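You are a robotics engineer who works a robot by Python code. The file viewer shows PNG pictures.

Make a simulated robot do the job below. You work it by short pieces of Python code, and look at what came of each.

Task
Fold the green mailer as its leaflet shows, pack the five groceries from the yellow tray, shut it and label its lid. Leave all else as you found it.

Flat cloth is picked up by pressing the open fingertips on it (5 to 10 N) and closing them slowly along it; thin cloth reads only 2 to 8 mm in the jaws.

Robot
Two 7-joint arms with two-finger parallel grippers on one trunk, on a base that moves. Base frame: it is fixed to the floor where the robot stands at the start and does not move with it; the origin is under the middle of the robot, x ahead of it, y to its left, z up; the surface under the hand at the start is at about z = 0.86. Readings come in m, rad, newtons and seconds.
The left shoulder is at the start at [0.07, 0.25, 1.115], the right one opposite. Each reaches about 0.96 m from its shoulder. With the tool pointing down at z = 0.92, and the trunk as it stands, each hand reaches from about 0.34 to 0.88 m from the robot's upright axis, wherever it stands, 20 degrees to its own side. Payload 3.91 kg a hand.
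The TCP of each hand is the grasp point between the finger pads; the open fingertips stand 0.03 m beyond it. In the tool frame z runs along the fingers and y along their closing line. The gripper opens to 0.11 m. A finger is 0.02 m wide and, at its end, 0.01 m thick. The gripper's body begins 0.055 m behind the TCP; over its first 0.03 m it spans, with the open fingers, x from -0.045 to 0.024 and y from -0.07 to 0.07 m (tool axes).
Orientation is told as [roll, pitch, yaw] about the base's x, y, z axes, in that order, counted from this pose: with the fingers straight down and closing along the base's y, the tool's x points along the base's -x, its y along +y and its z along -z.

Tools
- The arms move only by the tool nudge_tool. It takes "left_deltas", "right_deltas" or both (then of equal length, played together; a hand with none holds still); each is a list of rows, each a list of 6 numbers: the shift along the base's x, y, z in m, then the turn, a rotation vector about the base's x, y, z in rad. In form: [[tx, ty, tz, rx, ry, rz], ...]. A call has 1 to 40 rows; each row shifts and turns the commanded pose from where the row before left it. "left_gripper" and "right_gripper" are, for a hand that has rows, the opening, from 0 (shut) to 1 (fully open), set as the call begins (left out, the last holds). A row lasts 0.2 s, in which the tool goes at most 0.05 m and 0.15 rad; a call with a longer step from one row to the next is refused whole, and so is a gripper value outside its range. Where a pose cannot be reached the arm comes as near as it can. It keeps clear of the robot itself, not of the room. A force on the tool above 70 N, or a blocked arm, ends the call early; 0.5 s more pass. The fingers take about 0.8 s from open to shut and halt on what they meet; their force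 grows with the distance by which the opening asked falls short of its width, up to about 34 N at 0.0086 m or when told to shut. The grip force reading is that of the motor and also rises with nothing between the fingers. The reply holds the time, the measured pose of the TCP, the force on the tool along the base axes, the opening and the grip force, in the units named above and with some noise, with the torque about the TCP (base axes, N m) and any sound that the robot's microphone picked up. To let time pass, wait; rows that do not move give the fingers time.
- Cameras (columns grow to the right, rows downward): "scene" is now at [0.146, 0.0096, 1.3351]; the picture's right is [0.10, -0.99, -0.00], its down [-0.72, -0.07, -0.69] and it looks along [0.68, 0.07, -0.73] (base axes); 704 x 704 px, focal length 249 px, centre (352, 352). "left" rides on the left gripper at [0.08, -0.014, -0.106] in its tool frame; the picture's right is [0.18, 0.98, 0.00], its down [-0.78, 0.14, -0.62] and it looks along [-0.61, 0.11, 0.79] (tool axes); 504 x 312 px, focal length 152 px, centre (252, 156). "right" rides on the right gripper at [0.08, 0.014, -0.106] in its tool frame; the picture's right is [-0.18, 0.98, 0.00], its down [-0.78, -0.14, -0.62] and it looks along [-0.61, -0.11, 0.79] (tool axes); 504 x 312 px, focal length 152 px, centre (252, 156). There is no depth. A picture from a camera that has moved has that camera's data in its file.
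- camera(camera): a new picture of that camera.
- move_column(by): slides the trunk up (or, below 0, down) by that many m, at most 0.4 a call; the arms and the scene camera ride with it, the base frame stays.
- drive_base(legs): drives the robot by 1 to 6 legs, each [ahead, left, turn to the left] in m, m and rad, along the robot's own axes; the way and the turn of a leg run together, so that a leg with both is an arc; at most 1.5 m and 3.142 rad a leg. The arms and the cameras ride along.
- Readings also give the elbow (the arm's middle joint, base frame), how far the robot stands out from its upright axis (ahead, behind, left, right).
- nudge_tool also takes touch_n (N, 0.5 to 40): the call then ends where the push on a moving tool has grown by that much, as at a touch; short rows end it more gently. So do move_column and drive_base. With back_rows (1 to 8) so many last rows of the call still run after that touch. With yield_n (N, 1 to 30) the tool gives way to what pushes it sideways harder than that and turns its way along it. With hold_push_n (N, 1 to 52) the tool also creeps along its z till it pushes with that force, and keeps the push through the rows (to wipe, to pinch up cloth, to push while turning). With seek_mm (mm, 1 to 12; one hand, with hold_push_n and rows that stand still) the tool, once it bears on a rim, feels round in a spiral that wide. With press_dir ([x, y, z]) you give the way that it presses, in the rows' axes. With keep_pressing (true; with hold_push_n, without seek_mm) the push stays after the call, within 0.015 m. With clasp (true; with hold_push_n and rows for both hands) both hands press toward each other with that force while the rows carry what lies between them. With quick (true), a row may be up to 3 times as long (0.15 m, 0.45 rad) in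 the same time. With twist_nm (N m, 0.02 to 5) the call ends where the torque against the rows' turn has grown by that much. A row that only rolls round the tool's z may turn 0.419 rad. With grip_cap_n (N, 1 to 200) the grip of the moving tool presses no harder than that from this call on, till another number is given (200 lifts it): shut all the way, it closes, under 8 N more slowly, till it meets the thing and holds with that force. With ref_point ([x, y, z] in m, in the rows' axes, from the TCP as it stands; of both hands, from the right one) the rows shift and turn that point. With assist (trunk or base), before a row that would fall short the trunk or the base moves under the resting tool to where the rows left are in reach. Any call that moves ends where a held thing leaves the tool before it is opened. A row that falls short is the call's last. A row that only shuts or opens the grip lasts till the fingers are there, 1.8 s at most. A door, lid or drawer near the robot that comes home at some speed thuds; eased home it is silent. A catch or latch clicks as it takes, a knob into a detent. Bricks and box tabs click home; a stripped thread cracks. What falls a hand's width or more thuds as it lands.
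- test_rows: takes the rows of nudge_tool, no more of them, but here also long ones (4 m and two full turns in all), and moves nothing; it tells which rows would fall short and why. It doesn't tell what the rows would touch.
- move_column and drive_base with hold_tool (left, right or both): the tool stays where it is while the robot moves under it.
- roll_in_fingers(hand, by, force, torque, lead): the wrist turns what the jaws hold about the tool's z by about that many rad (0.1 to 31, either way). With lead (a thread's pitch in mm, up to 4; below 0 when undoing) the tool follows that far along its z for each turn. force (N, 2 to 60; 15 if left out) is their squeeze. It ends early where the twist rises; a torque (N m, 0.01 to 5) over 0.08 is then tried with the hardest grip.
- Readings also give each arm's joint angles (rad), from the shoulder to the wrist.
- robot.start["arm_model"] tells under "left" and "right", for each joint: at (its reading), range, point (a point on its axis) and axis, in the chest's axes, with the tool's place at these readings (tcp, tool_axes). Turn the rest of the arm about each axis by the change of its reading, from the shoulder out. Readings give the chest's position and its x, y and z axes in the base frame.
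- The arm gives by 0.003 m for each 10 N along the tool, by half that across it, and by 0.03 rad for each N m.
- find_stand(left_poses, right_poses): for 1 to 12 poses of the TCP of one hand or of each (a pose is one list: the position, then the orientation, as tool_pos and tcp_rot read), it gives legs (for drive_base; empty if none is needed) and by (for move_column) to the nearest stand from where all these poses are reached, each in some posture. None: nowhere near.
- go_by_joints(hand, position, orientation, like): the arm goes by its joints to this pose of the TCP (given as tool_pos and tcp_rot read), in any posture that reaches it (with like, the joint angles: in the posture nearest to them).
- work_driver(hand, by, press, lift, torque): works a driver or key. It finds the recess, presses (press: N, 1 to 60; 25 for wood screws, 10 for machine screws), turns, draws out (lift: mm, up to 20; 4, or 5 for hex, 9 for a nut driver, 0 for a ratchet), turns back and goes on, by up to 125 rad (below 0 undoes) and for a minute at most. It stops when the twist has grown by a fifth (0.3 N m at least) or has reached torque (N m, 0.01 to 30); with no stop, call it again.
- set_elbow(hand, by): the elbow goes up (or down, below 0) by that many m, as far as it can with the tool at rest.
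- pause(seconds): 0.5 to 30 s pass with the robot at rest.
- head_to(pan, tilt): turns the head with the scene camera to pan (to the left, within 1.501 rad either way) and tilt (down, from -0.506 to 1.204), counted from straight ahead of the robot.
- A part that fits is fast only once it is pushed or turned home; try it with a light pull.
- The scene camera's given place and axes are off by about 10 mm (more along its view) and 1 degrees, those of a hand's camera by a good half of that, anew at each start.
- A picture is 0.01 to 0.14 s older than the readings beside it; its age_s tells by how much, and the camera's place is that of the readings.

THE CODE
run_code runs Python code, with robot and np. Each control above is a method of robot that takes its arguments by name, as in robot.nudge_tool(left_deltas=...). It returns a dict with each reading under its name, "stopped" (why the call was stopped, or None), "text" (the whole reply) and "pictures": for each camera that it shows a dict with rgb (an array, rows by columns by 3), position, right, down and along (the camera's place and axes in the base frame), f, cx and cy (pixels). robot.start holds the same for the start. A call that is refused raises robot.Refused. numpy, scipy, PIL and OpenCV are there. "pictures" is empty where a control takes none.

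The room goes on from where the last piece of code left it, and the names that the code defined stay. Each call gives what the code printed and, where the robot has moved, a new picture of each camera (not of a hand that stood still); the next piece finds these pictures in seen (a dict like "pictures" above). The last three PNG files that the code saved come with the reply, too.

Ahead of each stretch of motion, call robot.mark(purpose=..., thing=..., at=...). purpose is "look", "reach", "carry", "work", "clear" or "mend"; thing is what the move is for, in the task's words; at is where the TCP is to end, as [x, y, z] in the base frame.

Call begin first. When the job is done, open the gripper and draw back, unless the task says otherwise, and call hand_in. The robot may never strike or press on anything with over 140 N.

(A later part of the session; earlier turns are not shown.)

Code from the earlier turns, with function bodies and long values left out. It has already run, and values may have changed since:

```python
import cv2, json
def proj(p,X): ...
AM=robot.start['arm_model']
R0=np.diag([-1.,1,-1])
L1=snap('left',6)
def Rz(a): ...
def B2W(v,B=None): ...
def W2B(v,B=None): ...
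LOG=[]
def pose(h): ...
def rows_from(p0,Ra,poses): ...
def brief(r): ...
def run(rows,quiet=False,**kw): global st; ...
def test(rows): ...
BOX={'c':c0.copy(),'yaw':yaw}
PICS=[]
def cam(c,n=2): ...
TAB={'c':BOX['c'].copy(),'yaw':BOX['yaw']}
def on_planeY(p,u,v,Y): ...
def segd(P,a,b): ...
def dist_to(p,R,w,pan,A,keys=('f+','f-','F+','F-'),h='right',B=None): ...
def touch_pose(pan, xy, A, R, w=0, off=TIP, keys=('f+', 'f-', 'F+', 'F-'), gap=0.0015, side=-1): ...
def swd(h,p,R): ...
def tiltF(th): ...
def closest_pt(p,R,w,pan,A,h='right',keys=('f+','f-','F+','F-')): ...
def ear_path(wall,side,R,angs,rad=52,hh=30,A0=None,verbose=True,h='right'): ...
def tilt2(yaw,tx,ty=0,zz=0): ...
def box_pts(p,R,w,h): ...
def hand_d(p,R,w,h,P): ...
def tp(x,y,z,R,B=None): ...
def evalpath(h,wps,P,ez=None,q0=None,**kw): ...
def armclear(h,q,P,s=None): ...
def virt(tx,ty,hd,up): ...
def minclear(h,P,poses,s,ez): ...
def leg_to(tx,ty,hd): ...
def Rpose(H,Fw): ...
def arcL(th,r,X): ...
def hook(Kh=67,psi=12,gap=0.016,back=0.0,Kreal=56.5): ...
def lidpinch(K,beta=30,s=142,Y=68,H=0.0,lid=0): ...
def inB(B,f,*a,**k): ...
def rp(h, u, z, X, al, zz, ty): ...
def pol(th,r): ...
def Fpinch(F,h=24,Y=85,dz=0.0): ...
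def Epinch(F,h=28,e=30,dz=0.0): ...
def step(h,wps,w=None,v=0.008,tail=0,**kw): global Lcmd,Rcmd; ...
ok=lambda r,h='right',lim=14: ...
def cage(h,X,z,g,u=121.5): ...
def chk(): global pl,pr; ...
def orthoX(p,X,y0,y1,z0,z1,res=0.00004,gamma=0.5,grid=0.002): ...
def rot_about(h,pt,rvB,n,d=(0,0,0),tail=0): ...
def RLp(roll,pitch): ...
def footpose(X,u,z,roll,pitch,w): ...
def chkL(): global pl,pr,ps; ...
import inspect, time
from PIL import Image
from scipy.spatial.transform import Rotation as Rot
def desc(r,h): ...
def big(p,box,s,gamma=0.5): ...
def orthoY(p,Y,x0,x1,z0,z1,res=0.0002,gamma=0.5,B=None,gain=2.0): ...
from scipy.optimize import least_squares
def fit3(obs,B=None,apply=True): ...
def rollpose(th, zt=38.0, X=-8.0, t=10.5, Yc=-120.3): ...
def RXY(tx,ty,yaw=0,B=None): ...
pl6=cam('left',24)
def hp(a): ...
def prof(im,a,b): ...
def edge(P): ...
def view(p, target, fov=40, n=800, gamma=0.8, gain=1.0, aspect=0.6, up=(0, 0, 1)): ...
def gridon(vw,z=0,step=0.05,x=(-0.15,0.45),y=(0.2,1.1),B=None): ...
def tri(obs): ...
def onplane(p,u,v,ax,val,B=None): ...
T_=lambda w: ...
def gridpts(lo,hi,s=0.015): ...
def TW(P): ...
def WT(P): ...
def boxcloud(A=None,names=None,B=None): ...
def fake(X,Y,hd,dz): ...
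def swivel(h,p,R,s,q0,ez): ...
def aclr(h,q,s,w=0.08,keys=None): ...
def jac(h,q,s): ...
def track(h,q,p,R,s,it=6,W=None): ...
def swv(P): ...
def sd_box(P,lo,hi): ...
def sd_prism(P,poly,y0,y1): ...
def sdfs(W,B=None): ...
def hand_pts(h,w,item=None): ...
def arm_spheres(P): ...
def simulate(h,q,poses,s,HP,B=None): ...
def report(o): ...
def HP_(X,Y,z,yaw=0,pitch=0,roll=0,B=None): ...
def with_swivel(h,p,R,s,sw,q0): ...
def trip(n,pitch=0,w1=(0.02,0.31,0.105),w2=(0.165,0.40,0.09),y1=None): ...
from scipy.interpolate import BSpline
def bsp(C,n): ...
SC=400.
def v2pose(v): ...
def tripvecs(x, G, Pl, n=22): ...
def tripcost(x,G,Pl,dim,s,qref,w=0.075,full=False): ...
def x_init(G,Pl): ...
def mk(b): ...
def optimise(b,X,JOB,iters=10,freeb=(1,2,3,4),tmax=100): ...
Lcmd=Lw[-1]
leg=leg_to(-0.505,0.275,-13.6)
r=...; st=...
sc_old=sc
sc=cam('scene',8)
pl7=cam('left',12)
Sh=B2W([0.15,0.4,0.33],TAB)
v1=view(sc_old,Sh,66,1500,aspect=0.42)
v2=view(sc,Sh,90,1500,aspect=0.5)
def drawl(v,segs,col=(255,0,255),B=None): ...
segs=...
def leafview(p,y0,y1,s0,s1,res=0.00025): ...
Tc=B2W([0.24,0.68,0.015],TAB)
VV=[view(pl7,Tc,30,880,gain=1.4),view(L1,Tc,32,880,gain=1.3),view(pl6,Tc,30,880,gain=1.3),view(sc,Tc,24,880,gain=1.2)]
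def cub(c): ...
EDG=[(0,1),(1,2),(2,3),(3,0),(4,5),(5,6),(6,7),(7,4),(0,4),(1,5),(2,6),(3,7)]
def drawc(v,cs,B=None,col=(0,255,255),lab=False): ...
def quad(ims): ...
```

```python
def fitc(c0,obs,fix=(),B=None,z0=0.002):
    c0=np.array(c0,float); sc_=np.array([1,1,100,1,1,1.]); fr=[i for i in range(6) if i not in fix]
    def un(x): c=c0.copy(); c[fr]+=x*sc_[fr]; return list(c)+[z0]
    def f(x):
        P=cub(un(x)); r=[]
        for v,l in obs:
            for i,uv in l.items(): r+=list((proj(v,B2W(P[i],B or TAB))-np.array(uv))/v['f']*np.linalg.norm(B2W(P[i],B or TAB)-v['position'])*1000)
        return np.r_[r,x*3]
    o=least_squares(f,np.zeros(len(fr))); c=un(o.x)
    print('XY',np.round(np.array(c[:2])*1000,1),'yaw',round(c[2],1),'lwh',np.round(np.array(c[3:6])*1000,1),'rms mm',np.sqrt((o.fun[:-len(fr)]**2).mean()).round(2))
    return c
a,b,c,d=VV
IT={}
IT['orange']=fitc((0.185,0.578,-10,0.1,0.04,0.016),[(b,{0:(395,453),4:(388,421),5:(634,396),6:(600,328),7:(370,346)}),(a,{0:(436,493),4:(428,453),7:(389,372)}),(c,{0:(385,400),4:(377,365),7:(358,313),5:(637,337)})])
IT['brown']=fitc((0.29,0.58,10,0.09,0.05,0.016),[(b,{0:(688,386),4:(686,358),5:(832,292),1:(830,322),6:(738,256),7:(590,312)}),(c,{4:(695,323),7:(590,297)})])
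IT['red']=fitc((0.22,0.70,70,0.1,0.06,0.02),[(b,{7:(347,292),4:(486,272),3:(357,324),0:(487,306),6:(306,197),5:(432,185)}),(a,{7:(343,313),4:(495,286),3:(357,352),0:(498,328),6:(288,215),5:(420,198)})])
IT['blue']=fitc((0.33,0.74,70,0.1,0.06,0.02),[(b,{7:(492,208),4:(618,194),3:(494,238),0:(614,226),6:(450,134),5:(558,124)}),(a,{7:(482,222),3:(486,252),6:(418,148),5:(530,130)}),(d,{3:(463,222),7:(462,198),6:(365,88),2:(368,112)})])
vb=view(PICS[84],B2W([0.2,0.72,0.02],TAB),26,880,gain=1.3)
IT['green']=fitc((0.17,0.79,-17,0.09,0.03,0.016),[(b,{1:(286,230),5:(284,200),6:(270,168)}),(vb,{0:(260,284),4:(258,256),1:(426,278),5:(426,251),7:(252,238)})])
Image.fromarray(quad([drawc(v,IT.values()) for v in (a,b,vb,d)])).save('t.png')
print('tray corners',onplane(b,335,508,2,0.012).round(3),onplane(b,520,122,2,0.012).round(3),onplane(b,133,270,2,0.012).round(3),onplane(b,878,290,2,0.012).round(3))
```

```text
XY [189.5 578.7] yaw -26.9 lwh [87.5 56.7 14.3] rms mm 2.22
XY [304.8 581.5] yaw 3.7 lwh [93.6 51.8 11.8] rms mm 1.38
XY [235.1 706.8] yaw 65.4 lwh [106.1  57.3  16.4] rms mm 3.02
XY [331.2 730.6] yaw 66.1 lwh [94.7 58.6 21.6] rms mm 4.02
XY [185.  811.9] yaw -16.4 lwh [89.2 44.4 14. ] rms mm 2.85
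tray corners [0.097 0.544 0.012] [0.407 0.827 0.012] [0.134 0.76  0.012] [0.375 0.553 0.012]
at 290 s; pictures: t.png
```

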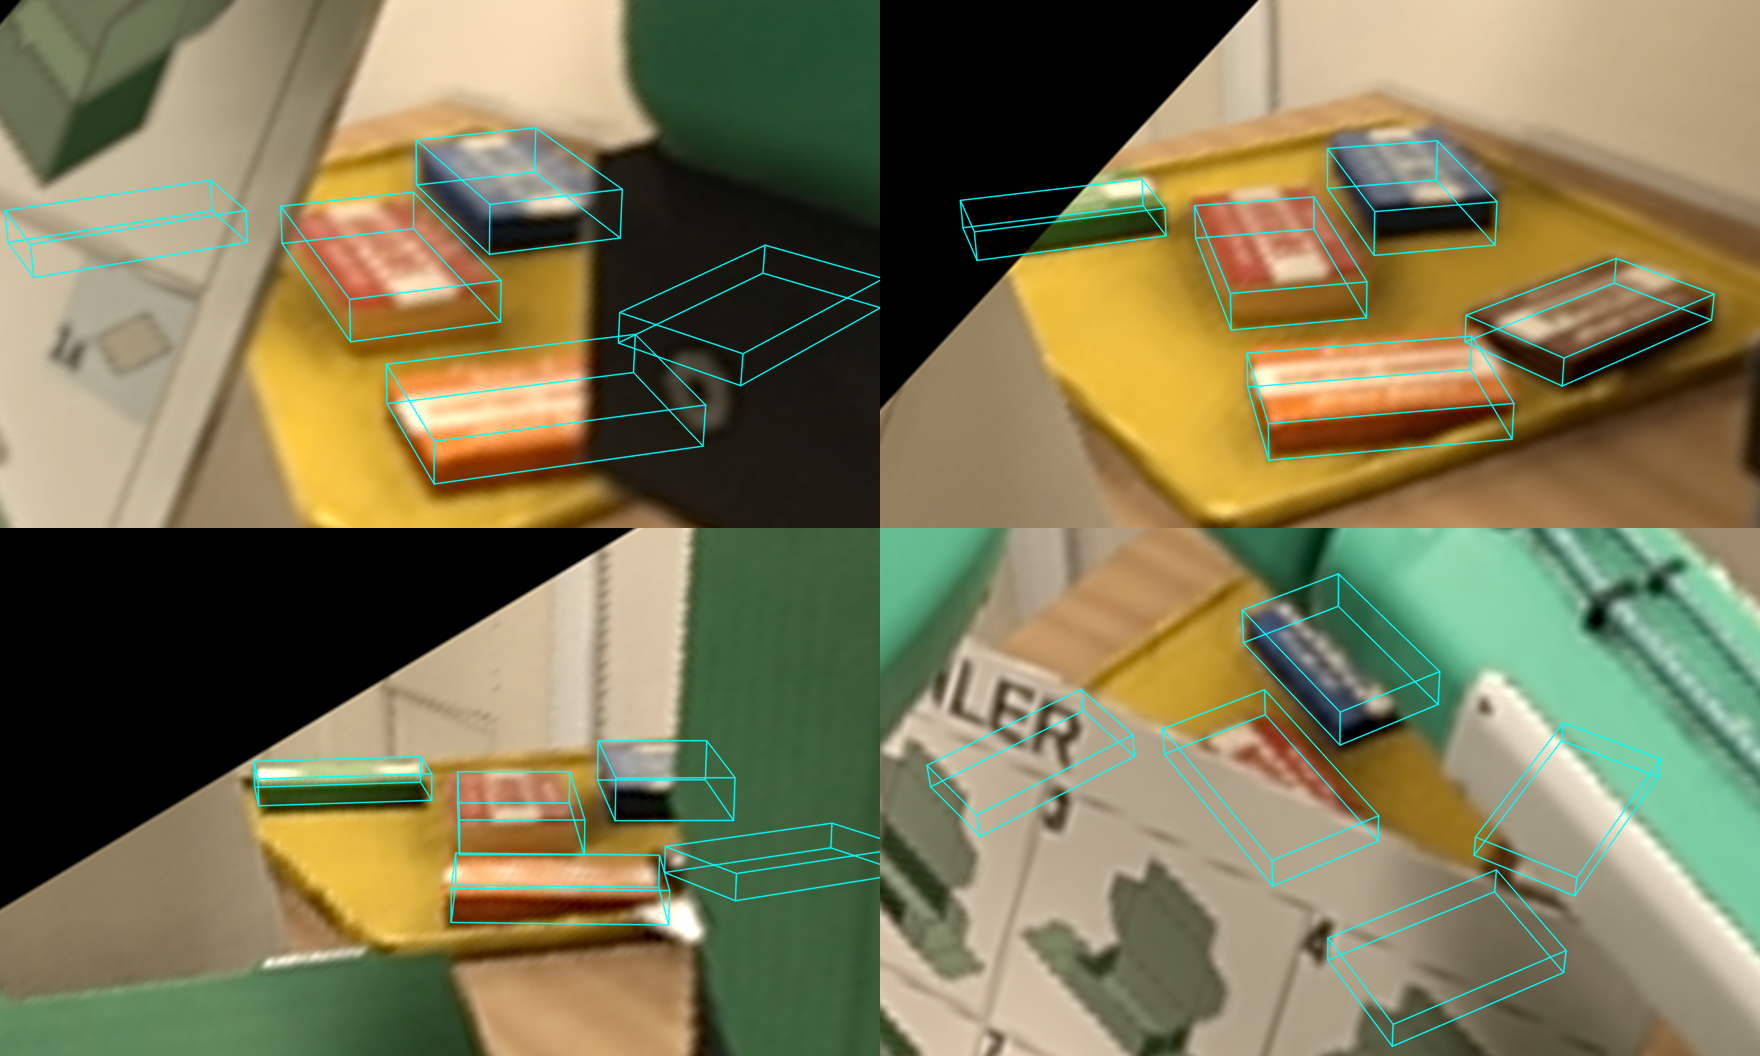

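```python
def bjac(h,Q,s):
    m=AM[h]; B=len(Q); R=np.tile(np.eye(3),(B,1,1)); t=np.zeros((B,3)); P=[];A=[]
    for i in range(7):
        p=np.array(m['point'][i]); a=np.array(m['axis'][i]); a=a/np.linalg.norm(a)
        P.append(R@p+t); A.append(R@a)
        K=np.array([[0,-a[2],a[1]],[a[2],0,-a[0]],[-a[1],a[0],0]]); d=(Q[:,i]-m['at'][i])[:,None,None]
        Ri=np.eye(3)+np.sin(d)*K+(1-np.cos(d))*(K@K)
        t=t+np.einsum('bij,bj->bi',R,p-Ri@p); R=R@Ri
    C=np.array(s['chest axes']).T; c=np.array(s['chest position'])
    tcp=(R@np.array(m['tcp'])+t)@C.T+c; Rt=C@R@np.array(m['tool_axes']).T
    P=np.stack(P,1)@C.T+c; A=np.stack(A,1)@C.T
    return tcp,Rt,P,np.concatenate([np.cross(A,tcp[:,None]-P),A],2).transpose(0,2,1)
def bposes(V):
    sh=V.shape[:-1]; V=V.reshape(-1,6)
    R=Rot.from_euler('ZXY',np.c_[TAB['yaw']+np.radians(V[:,3]*SC),np.radians(V[:,5]*SC),np.radians(V[:,4]*SC)]).as_matrix()@R0
    return (TW(V[:,:3])-R[:,:,2]*0.03).reshape(*sh,3),R.reshape(*sh,3,3)
def pose2v(p,R):
    e=np.degrees(Rot.from_matrix(R@R0.T).as_euler('ZXY')); return np.r_[WT(p+R[:,2]*0.03),(e[0]-np.degrees(TAB['yaw']))/SC,e[2]/SC,e[1]/SC]
WA=[];RA=[]
for a_,b_,n_,r0,r1 in [(1,3,8,0.068,0.066),(3,4,4,0.066,0.05),(4,5,12,0.046,0.041),(5,5,1,0.054,0.054)]:
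    for t in np.linspace(0,1,n_): w_=np.zeros(7); w_[a_]+=1-t; w_[b_]+=t; WA.append(w_); RA.append(r0+(r1-r0)*t)
WA=np.array(WA); RA=np.array(RA)
def bsim(h,q,V,s,HPt):
    p,R=bposes(V); B,n=V.shape[:2]; Q=np.tile(q,(B,1)); Qs=[];Ps=[];E=[]
    for i in range(n):
        for it in range(3):
            pp,RR,P,J=bjac(h,Q,s); D=R[:,i]@RR.transpose(0,2,1)
            e=np.c_[p[:,i]-pp,0.5*np.stack([D[:,2,1]-D[:,1,2],D[:,0,2]-D[:,2,0],D[:,1,0]-D[:,0,1]],1)]
            if it<2: Q=Q+np.einsum('bji,bj->bi',J,np.linalg.solve(J@J.transpose(0,2,1)+2e-5*np.eye(6),e[...,None])[...,0])
        Qs.append(Q);Ps.append(P);E.append(np.linalg.norm(e[:,:3],axis=1))
    Qs=np.stack(Qs,1);Ps=np.stack(Ps,1); C=np.einsum('kj,bnjd->bnkd',WA,Ps); Hh=np.einsum('bnij,kj->bnki',R,HPt)+p[:,:,None]
    o={}
    for k,v in sdfs(C.reshape(-1,3)).items(): o['arm:'+k]=(v.reshape(B,n,-1)-RA).min(2)
    for k,v in sdfs(Hh.reshape(-1,3)).items(): o['hand:'+k]=v.reshape(B,n,-1).min(2)
    Wp=Hh.reshape(-1,3); Qb=(Wp-BOX['c'])@Rz(BOX['yaw'])
    o['hand:box']=np.minimum(np.minimum(sd_box(Qb,(-0.082,0.113,0),(0.082,0.126,0.077)),sd_box(Qb,(-0.082,-0.126,0),(0.082,-0.113,0.077))),sd_box(Qb,(-0.081,-0.125,0),(-0.077,0.126,0.075))).reshape(B,n,-1).min(2)
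    o['hand:low']=WT(Wp)[:,2].reshape(B,n,-1).min(2)-0.022
    rg=np.array(AM[h]['range'])
    return dict(c=o,q=Qs,P=Ps,err=np.stack(E,1),lim=np.minimum(Qs-rg[:,0],rg[:,1]-Qs))
TGT={'leaf':0.04,'shelf':0.033,'wall':0.03,'disp':0.024,'lid':0.026,'box':0.02,'low':0.025}
def legV(X,A,Bv,n=26,up0=None,up1=None):
    # X (B,3*6): free control points; A, Bv: lists of fixed control points at both ends
    C=np.concatenate([np.tile(A,(len(X),1,1)),X.reshape(len(X),-1,6),np.tile(Bv,(len(X),1,1))],1)
    m=C.shape[1]; t=np.r_[[0]*3,np.linspace(0,1,m-2),[1]*3]; M=BSpline(t,np.eye(m),3)(np.linspace(0,1,n))
    return np.einsum('nm,bmd->bnd',M,C),C
def legres(X,A,Bv,q,s,HPt,sw=None,wsm=1.0):
    V,C=legV(X,A,Bv); o=bsim('left',q,V,s,HPt); r=[]
    for k,v in o['c'].items():
        t=np.full(v.shape[1],TGT[k.split(':')[1]])
        if k in('hand:low','hand:box'):
            d0=np.linalg.norm(V[0,:,:3]-V[0,0,:3],axis=1); d1=np.linalg.norm(V[0,:,:3]-V[0,-1,:3],axis=1)
            idx=np.arange(v.shape[1]); t=np.minimum(t,np.minimum(v[0,0]+0.008*idx,v[0,-1]+0.008*idx[::-1]))
        r.append(np.maximum(t-v,0)*100)
    r.append(np.maximum(0.18-o['lim'],0).reshape(len(X),-1)*10); r.append(o['err']*100)
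    r.append(np.maximum(np.linalg.norm(o['P'][:,:,5]-o['P'][:,:,1],axis=2)-0.745,0)*100)
    d=np.diff(V,axis=1); r.append((d*[1,1,1.2,2.5,4,4]).reshape(len(X),-1)*9*wsm); r.append((np.diff(d,axis=1)*[1,1,1,2,3,3]).reshape(len(X),-1)*18*wsm)
    if sw is not None: r.append(np.array([[swv(P[-1])-sw] for P in o['P']])*0.15)
    return np.concatenate(r,1),o,V
def one(o,i=0): return dict(c={k:v[i] for k,v in o['c'].items()},q=o['q'][i],P=o['P'][i],err=o['err'][i],lim=o['lim'][i])
def optleg(x,A,Bv,q,s,HPt,iters=25,sw=None,quiet=False,wsm=1.0):
    x=np.array(x,float).ravel(); lam=20.
    for it in range(iters):
        R_,_,_=legres(np.vstack([x,x+0.002*np.eye(len(x))]),A,Bv,q,s,HPt,sw,wsm); r0=R_[0]; J=((R_[1:]-r0)/0.002).T
        ls=lam*np.array([0.1,1,10,100,1000]); D=np.array([-np.linalg.solve(J.T@J+l*np.eye(len(x)),J.T@r0) for l in ls])
        c=(legres(np.vstack([x,x+D]),A,Bv,q,s,HPt,sw,wsm)[0]**2).sum(1); k=c.argmin()
        if k==0: break
        x=x+D[k-1]; lam=max(ls[k-1],2)
        if c[0]-c[k]<0.002*c[0] and it>5: break
    r,o,V=legres(x[None],A,Bv,q,s,HPt,sw,wsm)
    if not quiet: print('cost',(r**2).sum().round(1),'len',np.linalg.norm(np.diff(V[0,:,:3],axis=0),axis=1).sum().round(2),end=' '); report(one(o))
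    return x,one(o),V[0]
def vv(X,Y,z,yaw=0,pitch=0,roll=0): return np.array([X,Y,z,yaw/SC,pitch/SC,roll/SC])
def showV(V,k=2): print((V[::k]*[1000,1000,1000,SC,SC,SC]).round(0).astype(int).tolist())
t0=time.time(); qn=np.array(st['left_joint angles']); v0=pose2v(*pose('left'))
g=vv(0.235,0.707,0.005,65.4)
xi=[vv(0.02,0.30,0.11,15),vv(0.16,0.34,0.10,35),vv(0.19,0.52,0.08,55)]
xr,o,V=optleg(xi,[v0],[g+vv(0,0,0.075),g+vv(0,0,0.03),g],qn,st,hand_pts('left',0.085)); showV(V); print(time.time()-t0)
```

```text
cost 6.6 len 0.67 arm:leaf 27@25 arm:shelf 32@7 hand:leaf 37@3 hand:disp 23@9 hand:lid 17@1 hand:box 52@0 hand:low -17@25 | lim 0.37 j 4 err 0.0 swivel 81 67 elbow z 0.4 0.45 n 26
[[-76, 254, 113, -5, 0, 0], [8, 309, 120, 9, -4, 2], [70, 316, 114, 18, -9, 4], [114, 324, 104, 25, -13, 4], [143, 371, 97, 29, -15, 3], [162, 449, 94, 33, -15, 1], [178, 534, 92, 38, -14, -1], [193, 602, 90, 45, -11, -2], [209, 650, 85, 52, -7, -2], [222, 680, 76, 59, -4, -1], [230, 697, 62, 63, -1, 0], [234, 705, 43, 65, 0, 0], [235, 707, 19, 65, 0, 0]]
3.9724769592285156
at 290 s; pictures: none, as the robot has not moved
```

```python
TGT.update(lid=0.036,leaf=0.042)
xr,o,V=optleg(xr,[v0],[g+vv(0,0,0.075),g+vv(0,0,0.03),g],qn,st,hand_pts('left',0.085)); showV(V)
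def dense(x,A,Bv,n=300): return legV(np.array(x).ravel()[None],A,Bv,n)[0][0]
def resample(V,v=0.044,w=0.135,ease=(True,True),slow_end=0.0,vend=0.02):
    p,R=bposes(V); ds=np.linalg.norm(np.diff(p,axis=0),axis=1); dr=Rot.from_matrix(R[1:]@R[:-1].transpose(0,2,1)).magnitude()
    S=np.r_[0,np.cumsum(ds)]; vm=np.full(len(ds),v)
    if ease[0]: vm=np.minimum(vm,0.016+0.55*S[:-1])
    if ease[1]: vm=np.minimum(vm,vend*0.7+0.45*(S[-1]-S[1:]))
    T=np.r_[0,np.cumsum(np.maximum(ds/vm,dr/w))]; n=int(np.ceil(T[-1])); ts=np.arange(1,n+1)/n*T[-1]
    V2=np.stack([np.interp(ts,T,V[:,k]) for k in range(6)],1); p,R=bposes(V2)
    return list(zip(p,R)),V2
def goV(V,h='left',dry=False,pre=0,post=0,quiet=False,rs={},**kw):
    global Lcmd
    ps,V2=resample(V,**rs); p0,R0_=bposes(V[:1])
    rows={h+'_deltas':[[0.]*6]*pre+rows_from(p0[0],R0_[0],ps)+[[0.]*6]*post}
    o=one(bsim(h,np.array(st[h+'_joint angles']),V2[None],st,kw.pop('HPt',hand_pts(h,0.08)))); report(o)
    if dry: test(rows); return o
    r=run(rows,quiet=True,**kw); Lcmd=ps[-1]
    vm=pose2v(*pose(h)); Pm=jac(h,r[h+'_joint angles'],r)[2]
    print('t',r['t'],'stopped',r['stopped'],'at',(vm*[1000,1000,1000,SC,SC,SC]).round(1),'F',r[h+'_ft_force'],'w',r[h+'_gripper_width'],'g',r[h+'_finger_force'],'swivel',round(swv(Pm)),'chest z',r['chest position'][2],[l for l in r['text'].split('\n') if 'heard' in l])
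    return r
Vd=dense(xr,[v0],[g+vv(0,0,0.075),g+vv(0,0,0.03),g]); k=int(np.argmax(Vd[:,1]>0.50))
goV(Vd[:k+1],dry=True)
robot.mark(purpose='reach',thing='red pack (grocery)',at=list(bposes(Vd[-1:])[0][0]))
r=goV(Vd[:k+1],left_gripper=0.085/0.11)
pA=cam('left',8); scA=cam('scene',4)
Image.fromarray(big(pA,(0,0,504,312),3,0.8)).save('a.png')
```

```text
cost 11.5 len 0.67 arm:leaf 27@25 arm:shelf 31@7 hand:leaf 31@3 hand:disp 23@9 hand:lid 21@1 hand:box 52@0 hand:low -17@25 | lim 0.37 j 4 err 0.0 swivel 81 67 elbow z 0.4 0.45 n 26
[[-76, 254, 113, -5, 0, 0], [5, 309, 123, 7, -4, 0], [70, 317, 117, 16, -8, 2], [118, 327, 106, 24, -12, 3], [149, 374, 98, 29, -15, 3], [167, 453, 94, 33, -16, 1], [180, 537, 91, 38, -15, -1], [194, 605, 88, 44, -12, -2], [209, 651, 84, 52, -8, -2], [222, 681, 75, 59, -4, -1], [230, 698, 62, 63, -2, 0], [234, 705, 43, 65, 0, 0], [235, 707, 19, 65, 0, 0]]
arm:leaf 50@8 arm:shelf 32@5 hand:leaf 32@3 hand:disp 23@7 hand:lid 21@1 | lim 0.37 j 4 err 0.0 swivel 81 75 elbow z 0.43 0.45 n 11
{'left_deltas': 11} every row is in reach
arm:leaf 50@8 arm:shelf 32@5 hand:leaf 32@3 hand:disp 23@7 hand:lid 21@1 | lim 0.37 j 4 err 0.0 swivel 81 75 elbow z 0.43 0.45 n 11
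t 292.5 stopped None at [176.2 500.7  93.3  35.8 -16.   -0.6] F [0.2, -0.5, 0.5] w 0.0852 g 0.1 swivel 75 chest z 1.3077 []
at 293 s; pictures: scene, left, a.png
```

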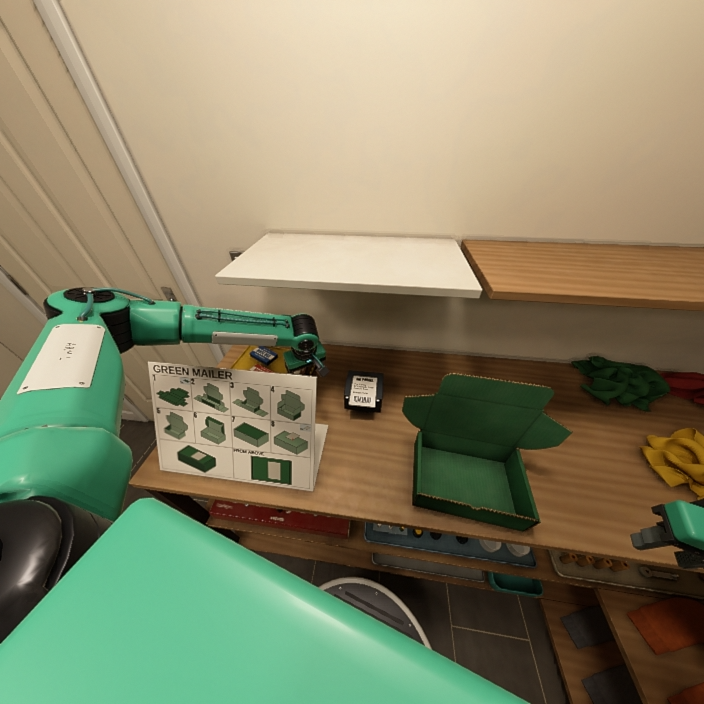

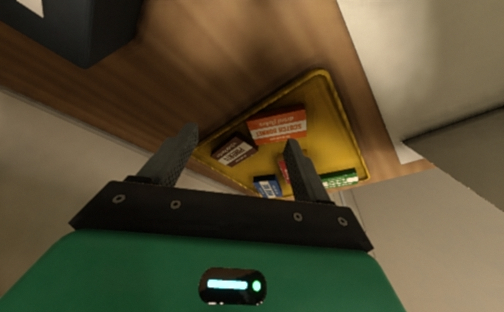

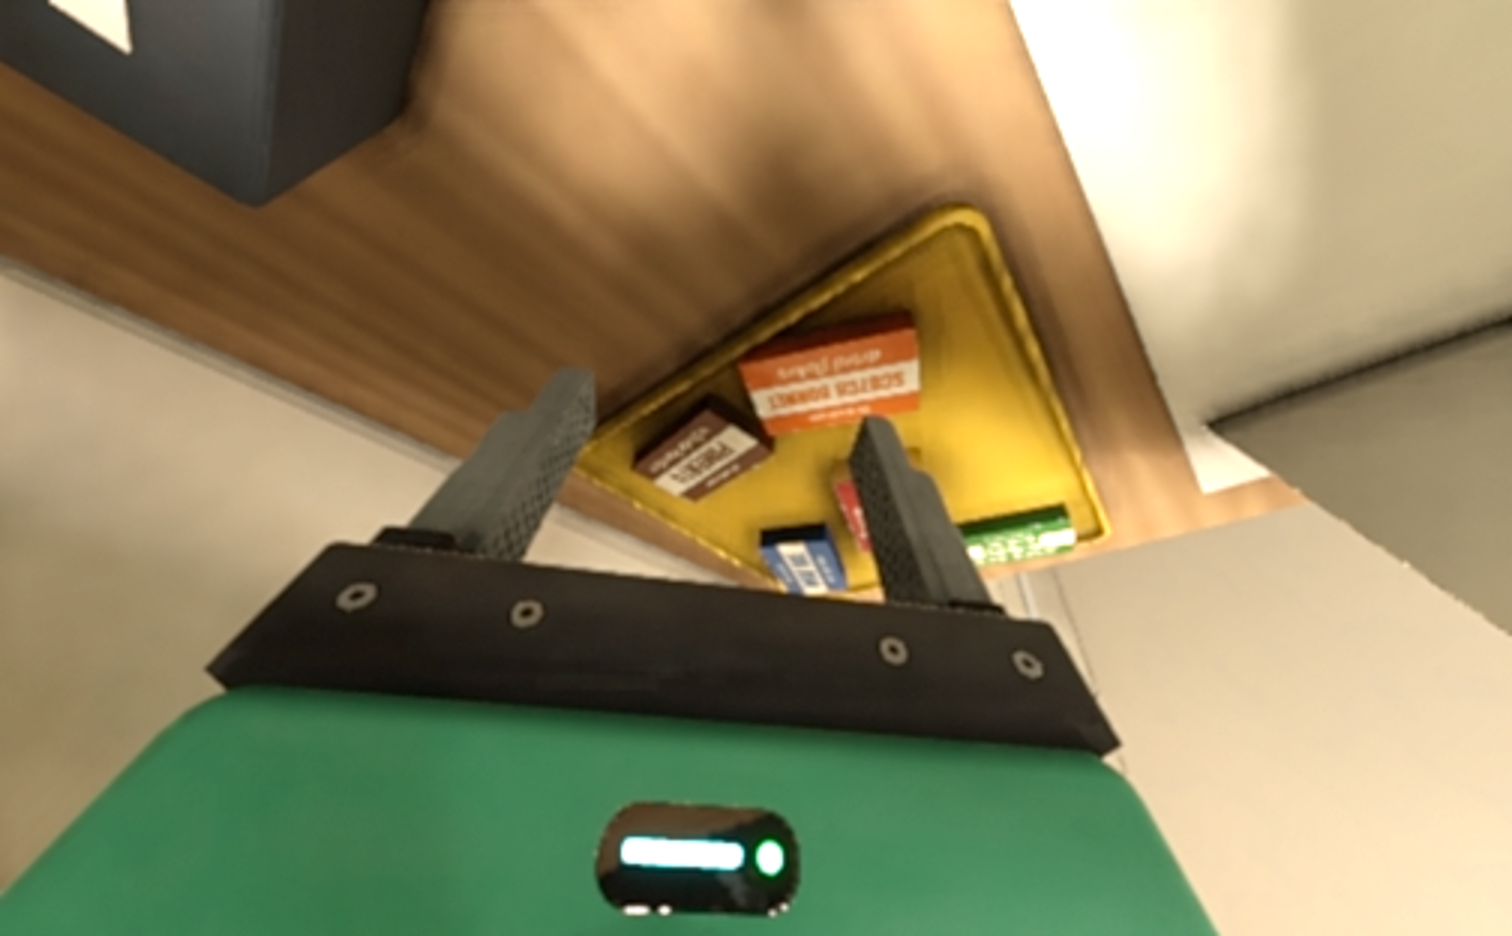

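```python
Tc=B2W([0.24,0.66,0.012],TAB)
vA=view(pA,Tc,75,1500,gain=1.6,aspect=0.75)
Image.fromarray(drawc(vA,IT.values(),lab=True)).save('t.png')
Dc=B2W([0.17,0.31,0.04],TAB)
d1=view(scA,Dc,18,750,gain=1.6,aspect=0.9,gamma=0.6); d2=view(pA,Dc,70,750,gain=1.6,aspect=0.9,gamma=0.6)
dc=[(0.184,0.31,0,0.112,0.12,0.065,0)]
Image.fromarray(np.hstack([drawc(d1,dc,lab=True),drawc(d2,dc,lab=True)])).save('t2.png')
```

```text
at 293 s; pictures: t.png, t2.png
```

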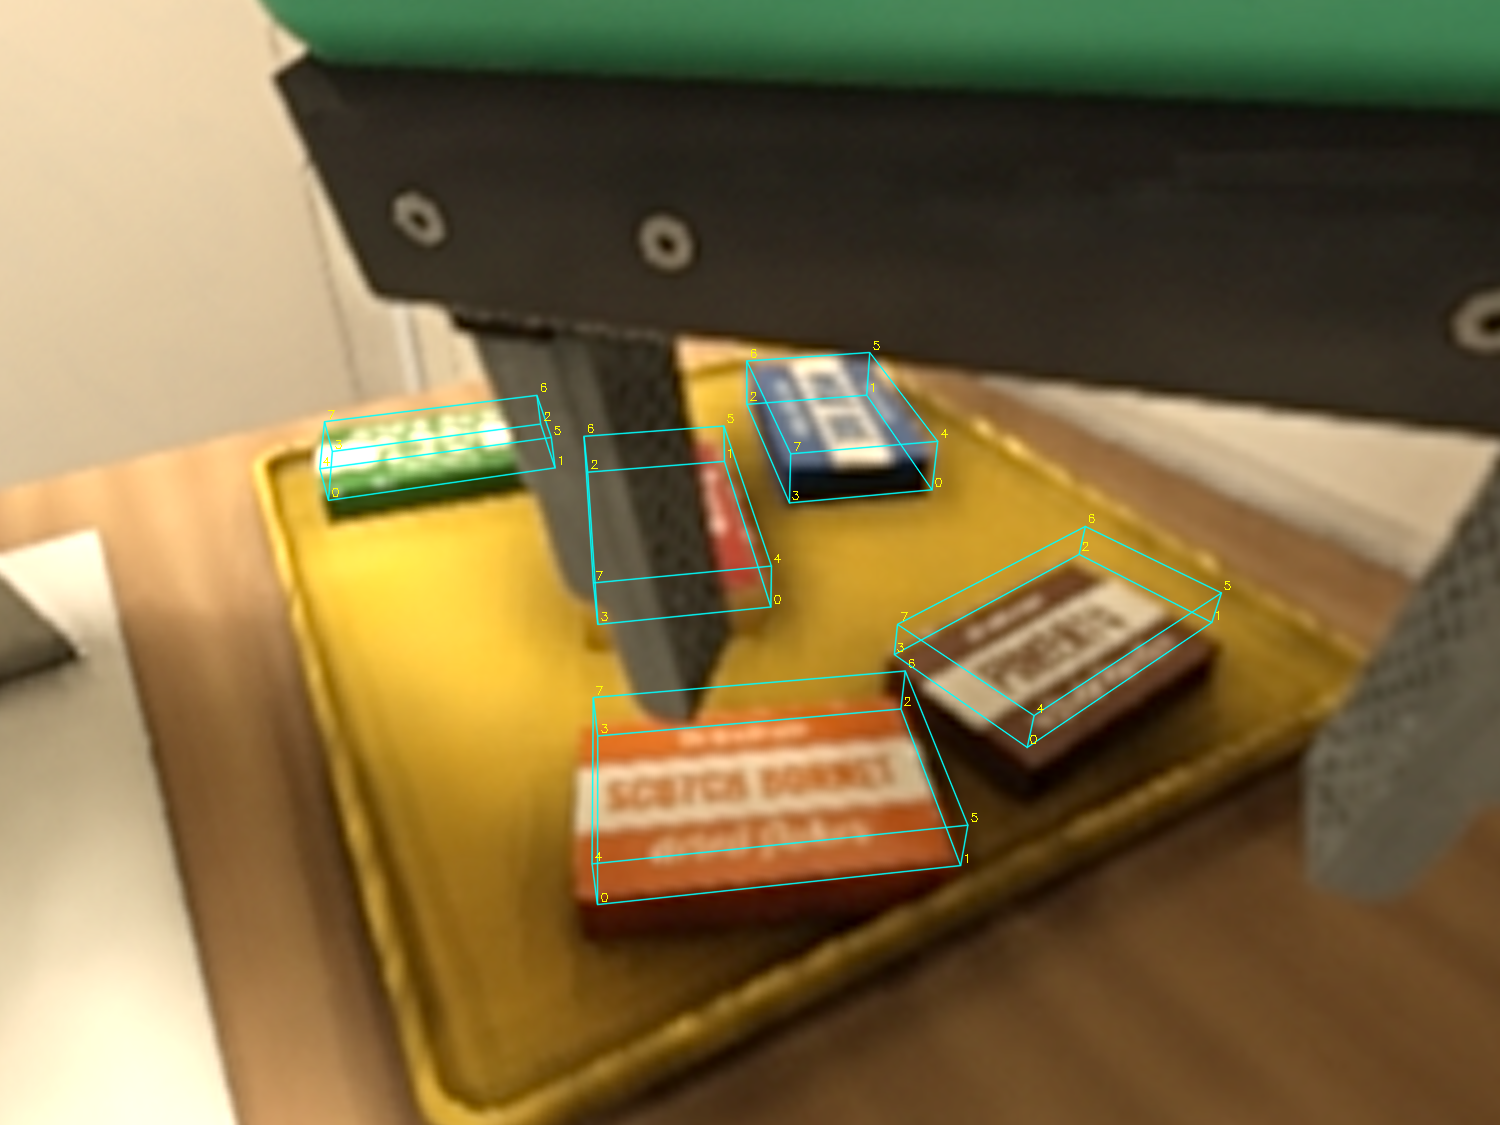

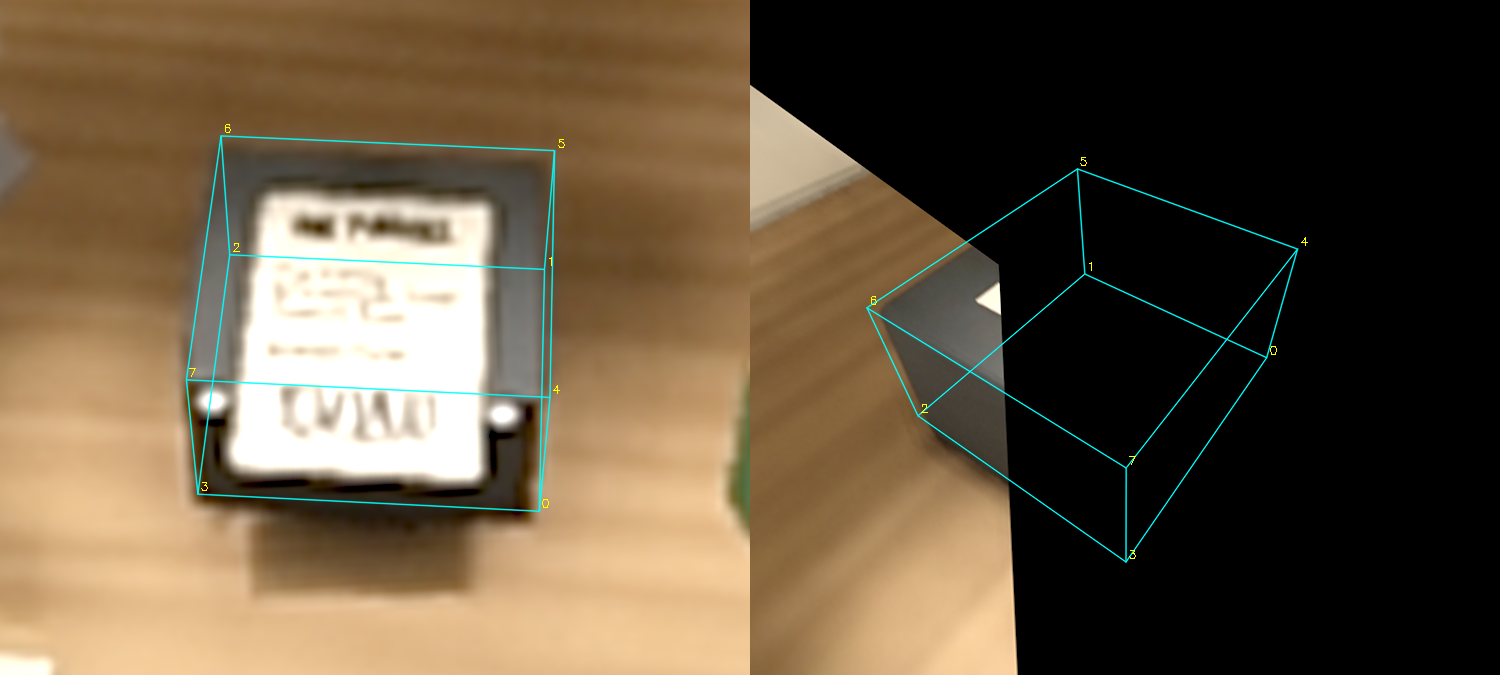

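```python
OBS={'orange':[(vA,{0:(583,940),4:(576,902),5:(964,858),6:(900,697),7:(581,723)})],
     'brown':[(vA,{0:(1025,798),4:(1033,765),5:(1220,637),1:(1210,672),6:(1080,558),7:(888,660)})],
     'blue':[(vA,{3:(790,505),7:(789,472),4:(932,459),0:(928,494),6:(746,366),5:(866,357)})],
     'green':[(vA,{0:(330,518),4:(320,492),7:(317,428)}),(b,{1:(286,230),5:(284,200),6:(270,168)})],
     'red':[(vA,{0:(762,630),4:(767,585),3:(590,650)}),(a,{7:(343,313),4:(495,286),3:(357,352),0:(498,328),6:(288,215),5:(420,198)})]}
for n in OBS: print(n,end=' '); IT[n]=fitc(IT[n][:6],OBS[n])
_sd=sdfs
def sdfs(W,B=None):
    B=B or BOX; P=WT(W); Q=(W-B['c'])@Rz(B['yaw'])
    return {'leaf':np.minimum(sd_prism(P,[(-0.133,0),(-0.126,0),(0.025,0.259),(0.019,0.263)],0.414,0.84),sd_prism(P,[(-0.13,0),(0.05,0),(-0.005,0.215)],0.49,0.77)),
      'shelf':np.minimum(sd_box(P,(0.124,-0.7,0.416),(0.44,0.652,0.44)),sd_box(P,(0.2,0.59,0.405),(0.44,0.62,0.42))),
      'wall':0.432-P[:,0],
      'disp':sd_box(P,(0.085,0.25,0),(0.24,0.372,0.067)),
      'lid':np.minimum(sd_box(Q,(0.076,-0.121,0),(0.085,0.112,0.298)),sd_box(Q,(0.076,0.11,0.078),(0.085,0.178,0.222)))}
c=IT['red']; g=vv(c[0],c[1],0.005,c[2]); v0=pose2v(*Lcmd); qn=np.array(st['left_joint angles'])
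A_=[v0]; B_=[g+vv(0,0,0.06),g+vv(0,0,0.03),g]
x,o,V=optleg([vv(0.19,0.58,0.09,44,-12),vv(0.21,0.65,0.08,55,-5)],A_,B_,qn,st,hand_pts('left',0.085)); showV(V)
Vd=dense(x,A_,B_); k=int(np.argmax(Vd[:,2]<0.046))
r=goV(Vd[:k+1])
pB=cam('left',10)
Image.fromarray(drawc(view(pB,B2W([0.24,0.73,0.01],TAB),110,1500,gain=1.6,aspect=0.8),IT.values(),lab=True)).save('t.png')
```

```text
orange XY [182.1 571.8] yaw -26.8 lwh [86.9 56.2 13.7] rms mm 0.21
brown XY [286.5 567.6] yaw 2.8 lwh [86.6 51.8 13.2] rms mm 0.45
blue XY [332.3 733.4] yaw 64.7 lwh [106.1  57.1  15.3] rms mm 0.45
green XY [182.2 803. ] yaw -10.5 lwh [90.5 42.  17.1] rms mm 3.27
red XY [227.4 696. ] yaw 64.2 lwh [102.2  55.4  17.7] rms mm 1.35
cost 3.0 len 0.36 arm:leaf 33@25 arm:shelf 45@0 hand:leaf 41@1 hand:low -17@25 | lim 0.54 j 3 err 0.0 swivel 75 63 elbow z 0.41 0.44 n 26
[[175, 501, 92, 36, -16, -1], [181, 577, 92, 32, -17, -3], [191, 645, 88, 29, -15, -6], [201, 700, 83, 26, -9, -9], [211, 737, 78, 27, -4, -11], [218, 752, 74, 31, -1, -11], [223, 749, 70, 38, 1, -10], [225, 736, 66, 46, 1, -7], [226, 720, 61, 54, 1, -4], [227, 707, 54, 59, 0, -2], [227, 700, 45, 62, 0, -1], [227, 697, 32, 64, 0, 0], [227, 696, 15, 64, 0, 0]]
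arm:leaf 42@3 arm:shelf 48@0 hand:leaf 41@1 hand:low 23@11 | lim 0.53 j 3 err 0.1 swivel 75 66 elbow z 0.43 0.44 n 12
t 295.9 stopped None at [226.7 700.3  45.2  62.4   0.2  -0.7] F [-0.2, -1.0, 0.3] w 0.0852 g 0.2 swivel 68 chest z 1.3092 []
at 296 s; pictures: scene, left, t.png
```

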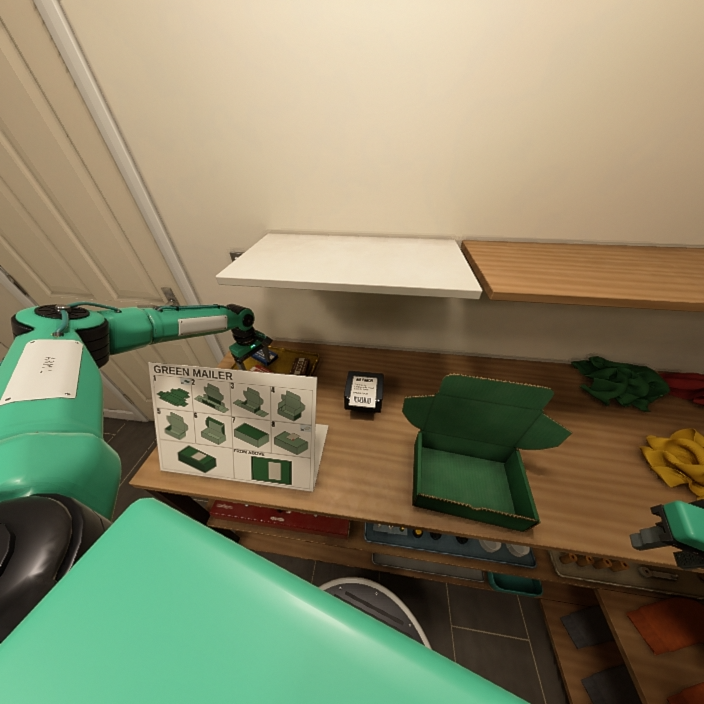

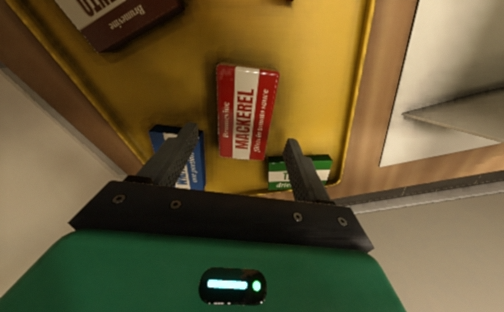

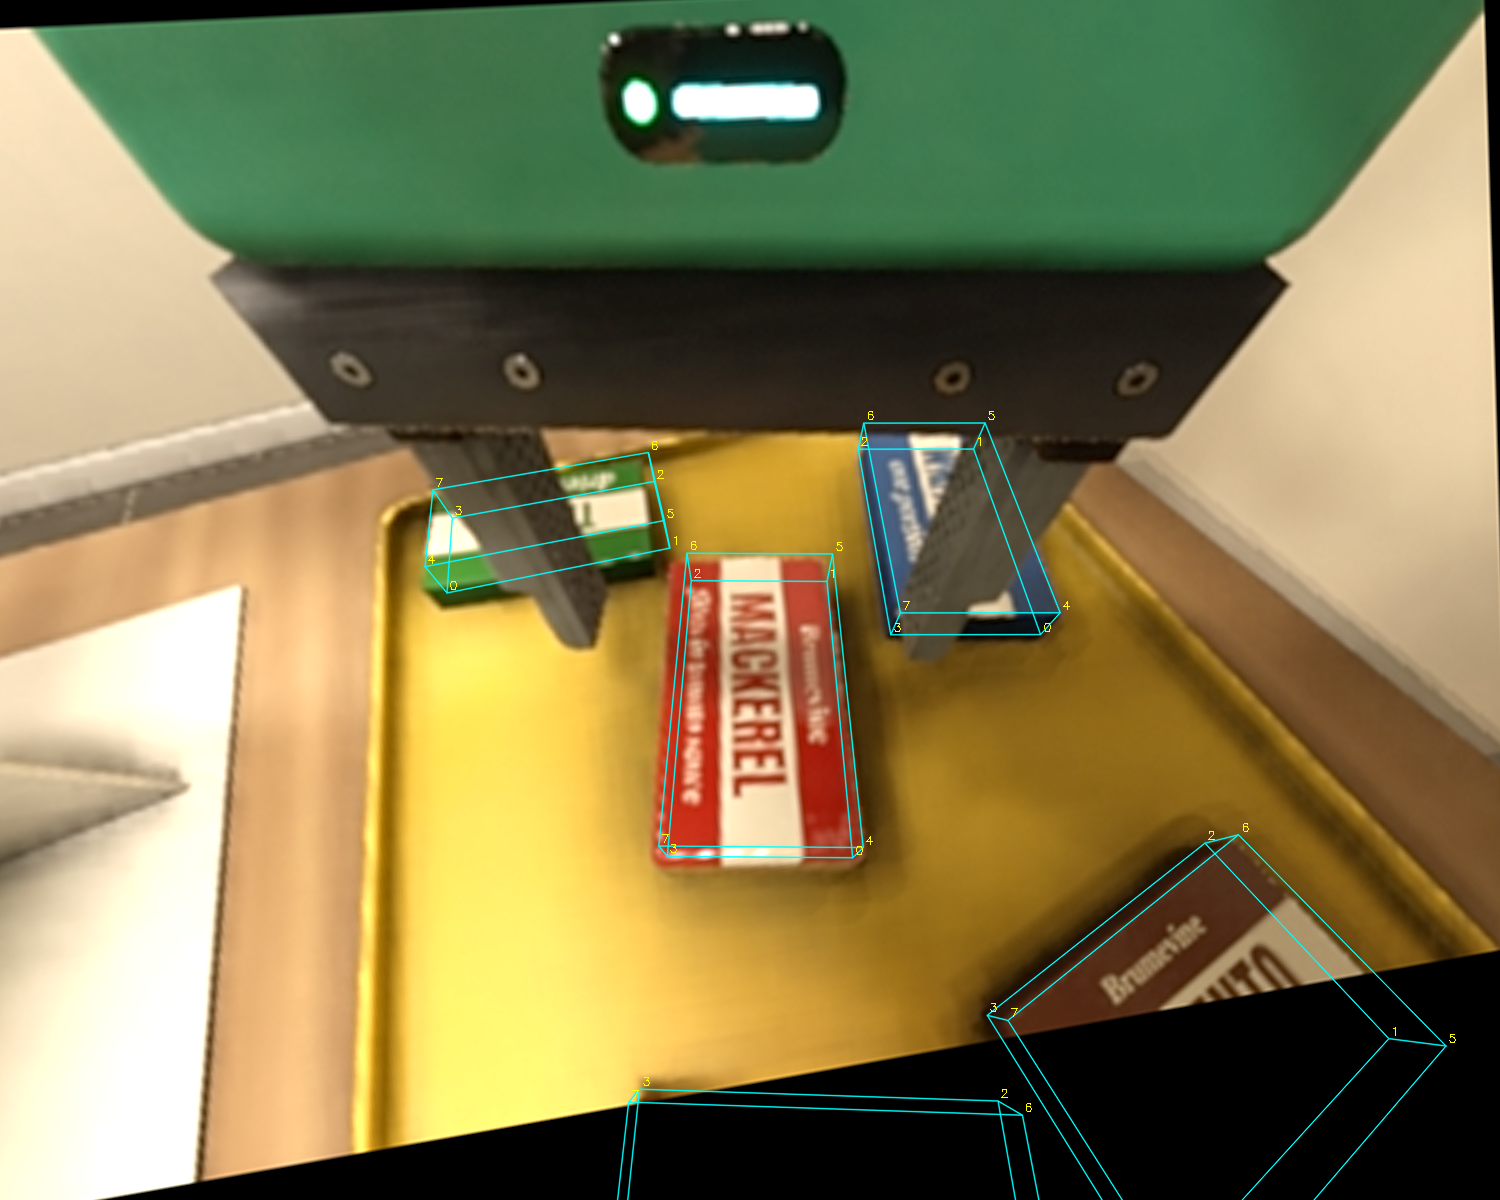

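```python
vB=view(pB,B2W([0.24,0.73,0.01],TAB),110,1500,gain=1.6,aspect=0.8)
OBS['red']=[(vA,{0:(762,630),4:(767,585),3:(590,650)}),(vB,{7:(651,866),4:(868,866),6:(673,558),5:(828,558)})]
OBS['blue']=OBS['blue'][:1]+[(vB,{3:(890,640),0:(1040,638),4:(1060,620),6:(862,430)})]
OBS['brown']=OBS['brown'][:1]+[(vB,{6:(1236,838),7:(1000,1026)})]
OBS['green']=OBS['green'][:1]+[(vB,{0:(440,606),4:(419,587),1:(655,575),5:(651,556),6:(644,458)})]
for z0 in (0.001,0.003,0.005):
    print('z0',z0)
    for n in OBS: print(n,end=' '); fitc(IT[n][:6],OBS[n],z0=z0)
print('tray corner',T_(tri([(vA,258,460),(vB,382,512)])),'plate corner',T_(tri([(vA,98,531),(vB,243,587)])),'gusset foot',T_(tri([(vA,79,657),(vB,187,787)])))
```

```text
z0 0.001
orange XY [182.6 572.5] yaw -26.8 lwh [87.3 56.5 13.8] rms mm 0.21
brown XY [285.9 567.4] yaw 3.1 lwh [87.3 51.6 14.1] rms mm 0.84
blue XY [330.6 731.2] yaw 65.0 lwh [103.8  57.   16.8] rms mm 0.93
green XY [179.2 801.6] yaw -15.4 lwh [85.5 56.5 14.4] rms mm 1.15
red XY [224.1 693.1] yaw 65.7 lwh [102.4  56.7  20.5] rms mm 1.13
z0 0.003
orange XY [181.6 571.1] yaw -26.8 lwh [86.4 55.9 13.7] rms mm 0.2
brown XY [285.1 567.1] yaw 2.9 lwh [86.8 52.2 12.8] rms mm 0.66
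blue XY [329.4 730. ] yaw 64.9 lwh [103.4  56.6  15.8] rms mm 0.64
green XY [179.1 799.9] yaw -15.1 lwh [85.1 56.1 13.5] rms mm 0.89
red XY [223.9 692.6] yaw 65.6 lwh [102.4  56.4  19.2] rms mm 0.72
z0 0.005
orange XY [180.6 569.6] yaw -26.8 lwh [85.5 55.3 13.5] rms mm 0.2
brown XY [284.3 566.8] yaw 2.7 lwh [86.2 52.8 11.5] rms mm 0.75
blue XY [328.2 728.9] yaw 64.8 lwh [102.9  56.1  14.8] rms mm 0.57
green XY [179.  798.2] yaw -14.8 lwh [84.7 55.6 12.7] rms mm 0.77
red XY [223.6 692.1] yaw 65.6 lwh [102.4  56.1  18. ] rms mm 0.57
tray corner [0.118 0.836 0.011] plate corner [0.058 0.831 0.   ] gusset foot [ 0.046  0.749 -0.   ]
at 296 s; pictures: none, as the robot has not moved
```

```python
for n in OBS: IT[n]=fitc(IT[n][:6],OBS[n],z0=0.004)
TGT.update(leaf=0.030,shelf=0.030,lid=0.03,disp=0.022)
def boxv(X,Y,z,yaw=0,pitch=0):
    t=W2B(B2W([X,Y,z]),TAB); return vv(*t,yaw+np.degrees(BOX['yaw']-TAB['yaw']),pitch)
up=lambda d:vv(0,0,d)
c=IT['red']; g=vv(c[0],c[1],0.0072,c[2]); pz=boxv(0.0,-0.042,0.0048)
Vg=np.linspace(pose2v(*Lcmd),g,30); og=one(bsim('left',np.array(st['left_joint angles']),Vg[None],st,hand_pts('left',0.072))); report(og)
HPr=hand_pts('left',0.056,(0.103,0.057,0.019))
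A_=[g,g+up(0.025),g+up(0.055)]; B_=[pz+up(0.125),pz+up(0.06),pz]
xi=[vv(0.185,0.52,0.09,40,-10),vv(0.16,0.31,0.105,25,-12),vv(-0.08,0.33,0.125,5,-3),]
x,o,V=optleg(xi,A_,B_,og['q'][-1],st,HPr,wsm=1.3); showV(V); print(np.round(x.reshape(-1,6)*[1000,1000,1000,SC,SC,SC]))
```

```text
XY [181.1 570.4] yaw -26.8 lwh [86.  55.6 13.6] rms mm 0.2
XY [284.7 567. ] yaw 2.8 lwh [86.5 52.5 12.1] rms mm 0.67
XY [328.8 729.5] yaw 64.8 lwh [103.2  56.3  15.3] rms mm 0.57
XY [179.  799.1] yaw -15.0 lwh [84.9 55.8 13.1] rms mm 0.81
XY [223.7 692.3] yaw 65.6 lwh [102.4  56.3  18.6] rms mm 0.6
arm:leaf 32@29 hand:low -15@29 | lim 0.56 j 3 err 0.0 swivel 67 64 elbow z 0.41 0.43 n 30
cost 17.9 len 0.96 arm:leaf 32@0 arm:shelf 29@10 arm:lid 15@25 hand:leaf 28@12 hand:disp 20@12 hand:lid 18@25 hand:box 13@25 hand:low -20@25 | lim 0.25 j 2 err 0.0 swivel 64 80 elbow z 0.37 0.46 n 26
[[224, 692, 7, 66, 0, 0], [222, 689, 37, 65, 0, 0], [210, 662, 58, 63, 0, 0], [183, 597, 75, 56, 0, 0], [151, 508, 86, 48, 0, 0], [130, 419, 90, 40, 0, 0], [95, 349, 91, 32, 0, 0], [19, 312, 92, 23, -1, 0], [-66, 276, 97, 14, -2, -1], [-101, 192, 107, 5, -2, -1], [-89, 83, 112, -1, -1, 0], [-73, 13, 94, -4, 0, 0], [-68, -6, 43, -5, 0, 0]]
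[[ 134.  489.   93.   46.    0.   -1.]
 [ 123.  306.   89.   31.    1.    1.]
 [-142.  307.   95.   10.   -4.   -1.]]
at 296 s; pictures: none, as the robot has not moved
```

```python
pz=boxv(-0.004,-0.042,0.0050); B_=[pz+up(0.125),pz+up(0.06),pz]
def grasp(g,wopen,wexp,thing,cap=20):
    Vg=np.linspace(pose2v(*Lcmd),g,30)
    robot.mark(purpose='reach',thing=thing,at=list(bposes(g[None])[0][0]))
    r=goV(Vg,left_gripper=wopen/0.11,rs=dict(ease=(False,True),v=0.02,vend=0.012))
    if r['stopped'] or np.linalg.norm(r['left_ft_force'])>4: print('CHECK'); return False
    r=run({'left_deltas':[[0.]*6]},quiet=True,left_gripper=0,grip_cap_n=cap)
    print('grip',r['t'],r['left_gripper_width'],r['left_finger_force'],r['left_ft_force'],r['stopped'])
    return abs(r['left_gripper_width']-wexp)<0.005 and r['left_finger_force']>cap*0.6
if grasp(g,0.074,0.055,'tin of mackerel'):
    robot.mark(purpose='carry',thing='tin of mackerel',at=list(bposes(pz[None])[0][0]))
    r=goV(dense(x,A_,B_),HPt=HPr,rs=dict(vend=0.008))
pC=cam('left',6); scC=cam('scene',4)
Image.fromarray(big(pC,(0,0,504,312),2.5,0.7)).save('a.png')
```

```text
arm:leaf 32@2 hand:low -15@2 | lim 0.56 j 3 err 0.0 swivel 66 64 elbow z 0.41 0.42 n 3
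t 297.0 stopped None at [225.4 694.1   6.6  65.6  -0.   -0.2] F [-0.9, 0.2, 0.5] w 0.0767 g 0.1 swivel 64 chest z 1.3087 []
grip 297.9 0.0578 17.7 [-0.2, 0.5, 0.6] None
arm:leaf 43@11 arm:shelf 28@7 arm:lid 16@24 hand:leaf 26@12 hand:disp 20@9 hand:lid 22@25 hand:box 13@25 hand:low -20@25 | lim 0.24 j 2 err 0.0 swivel 65 79 elbow z 0.37 0.46 n 26
t 303.4 stopped None at [-70.4  -6.8   7.1  -4.9  -0.1  -0.1] F [0.4, -1.1, 0.9] w 0.0578 g 17.4 swivel 80 chest z 1.313 []
at 303 s; pictures: scene, left, a.png
```

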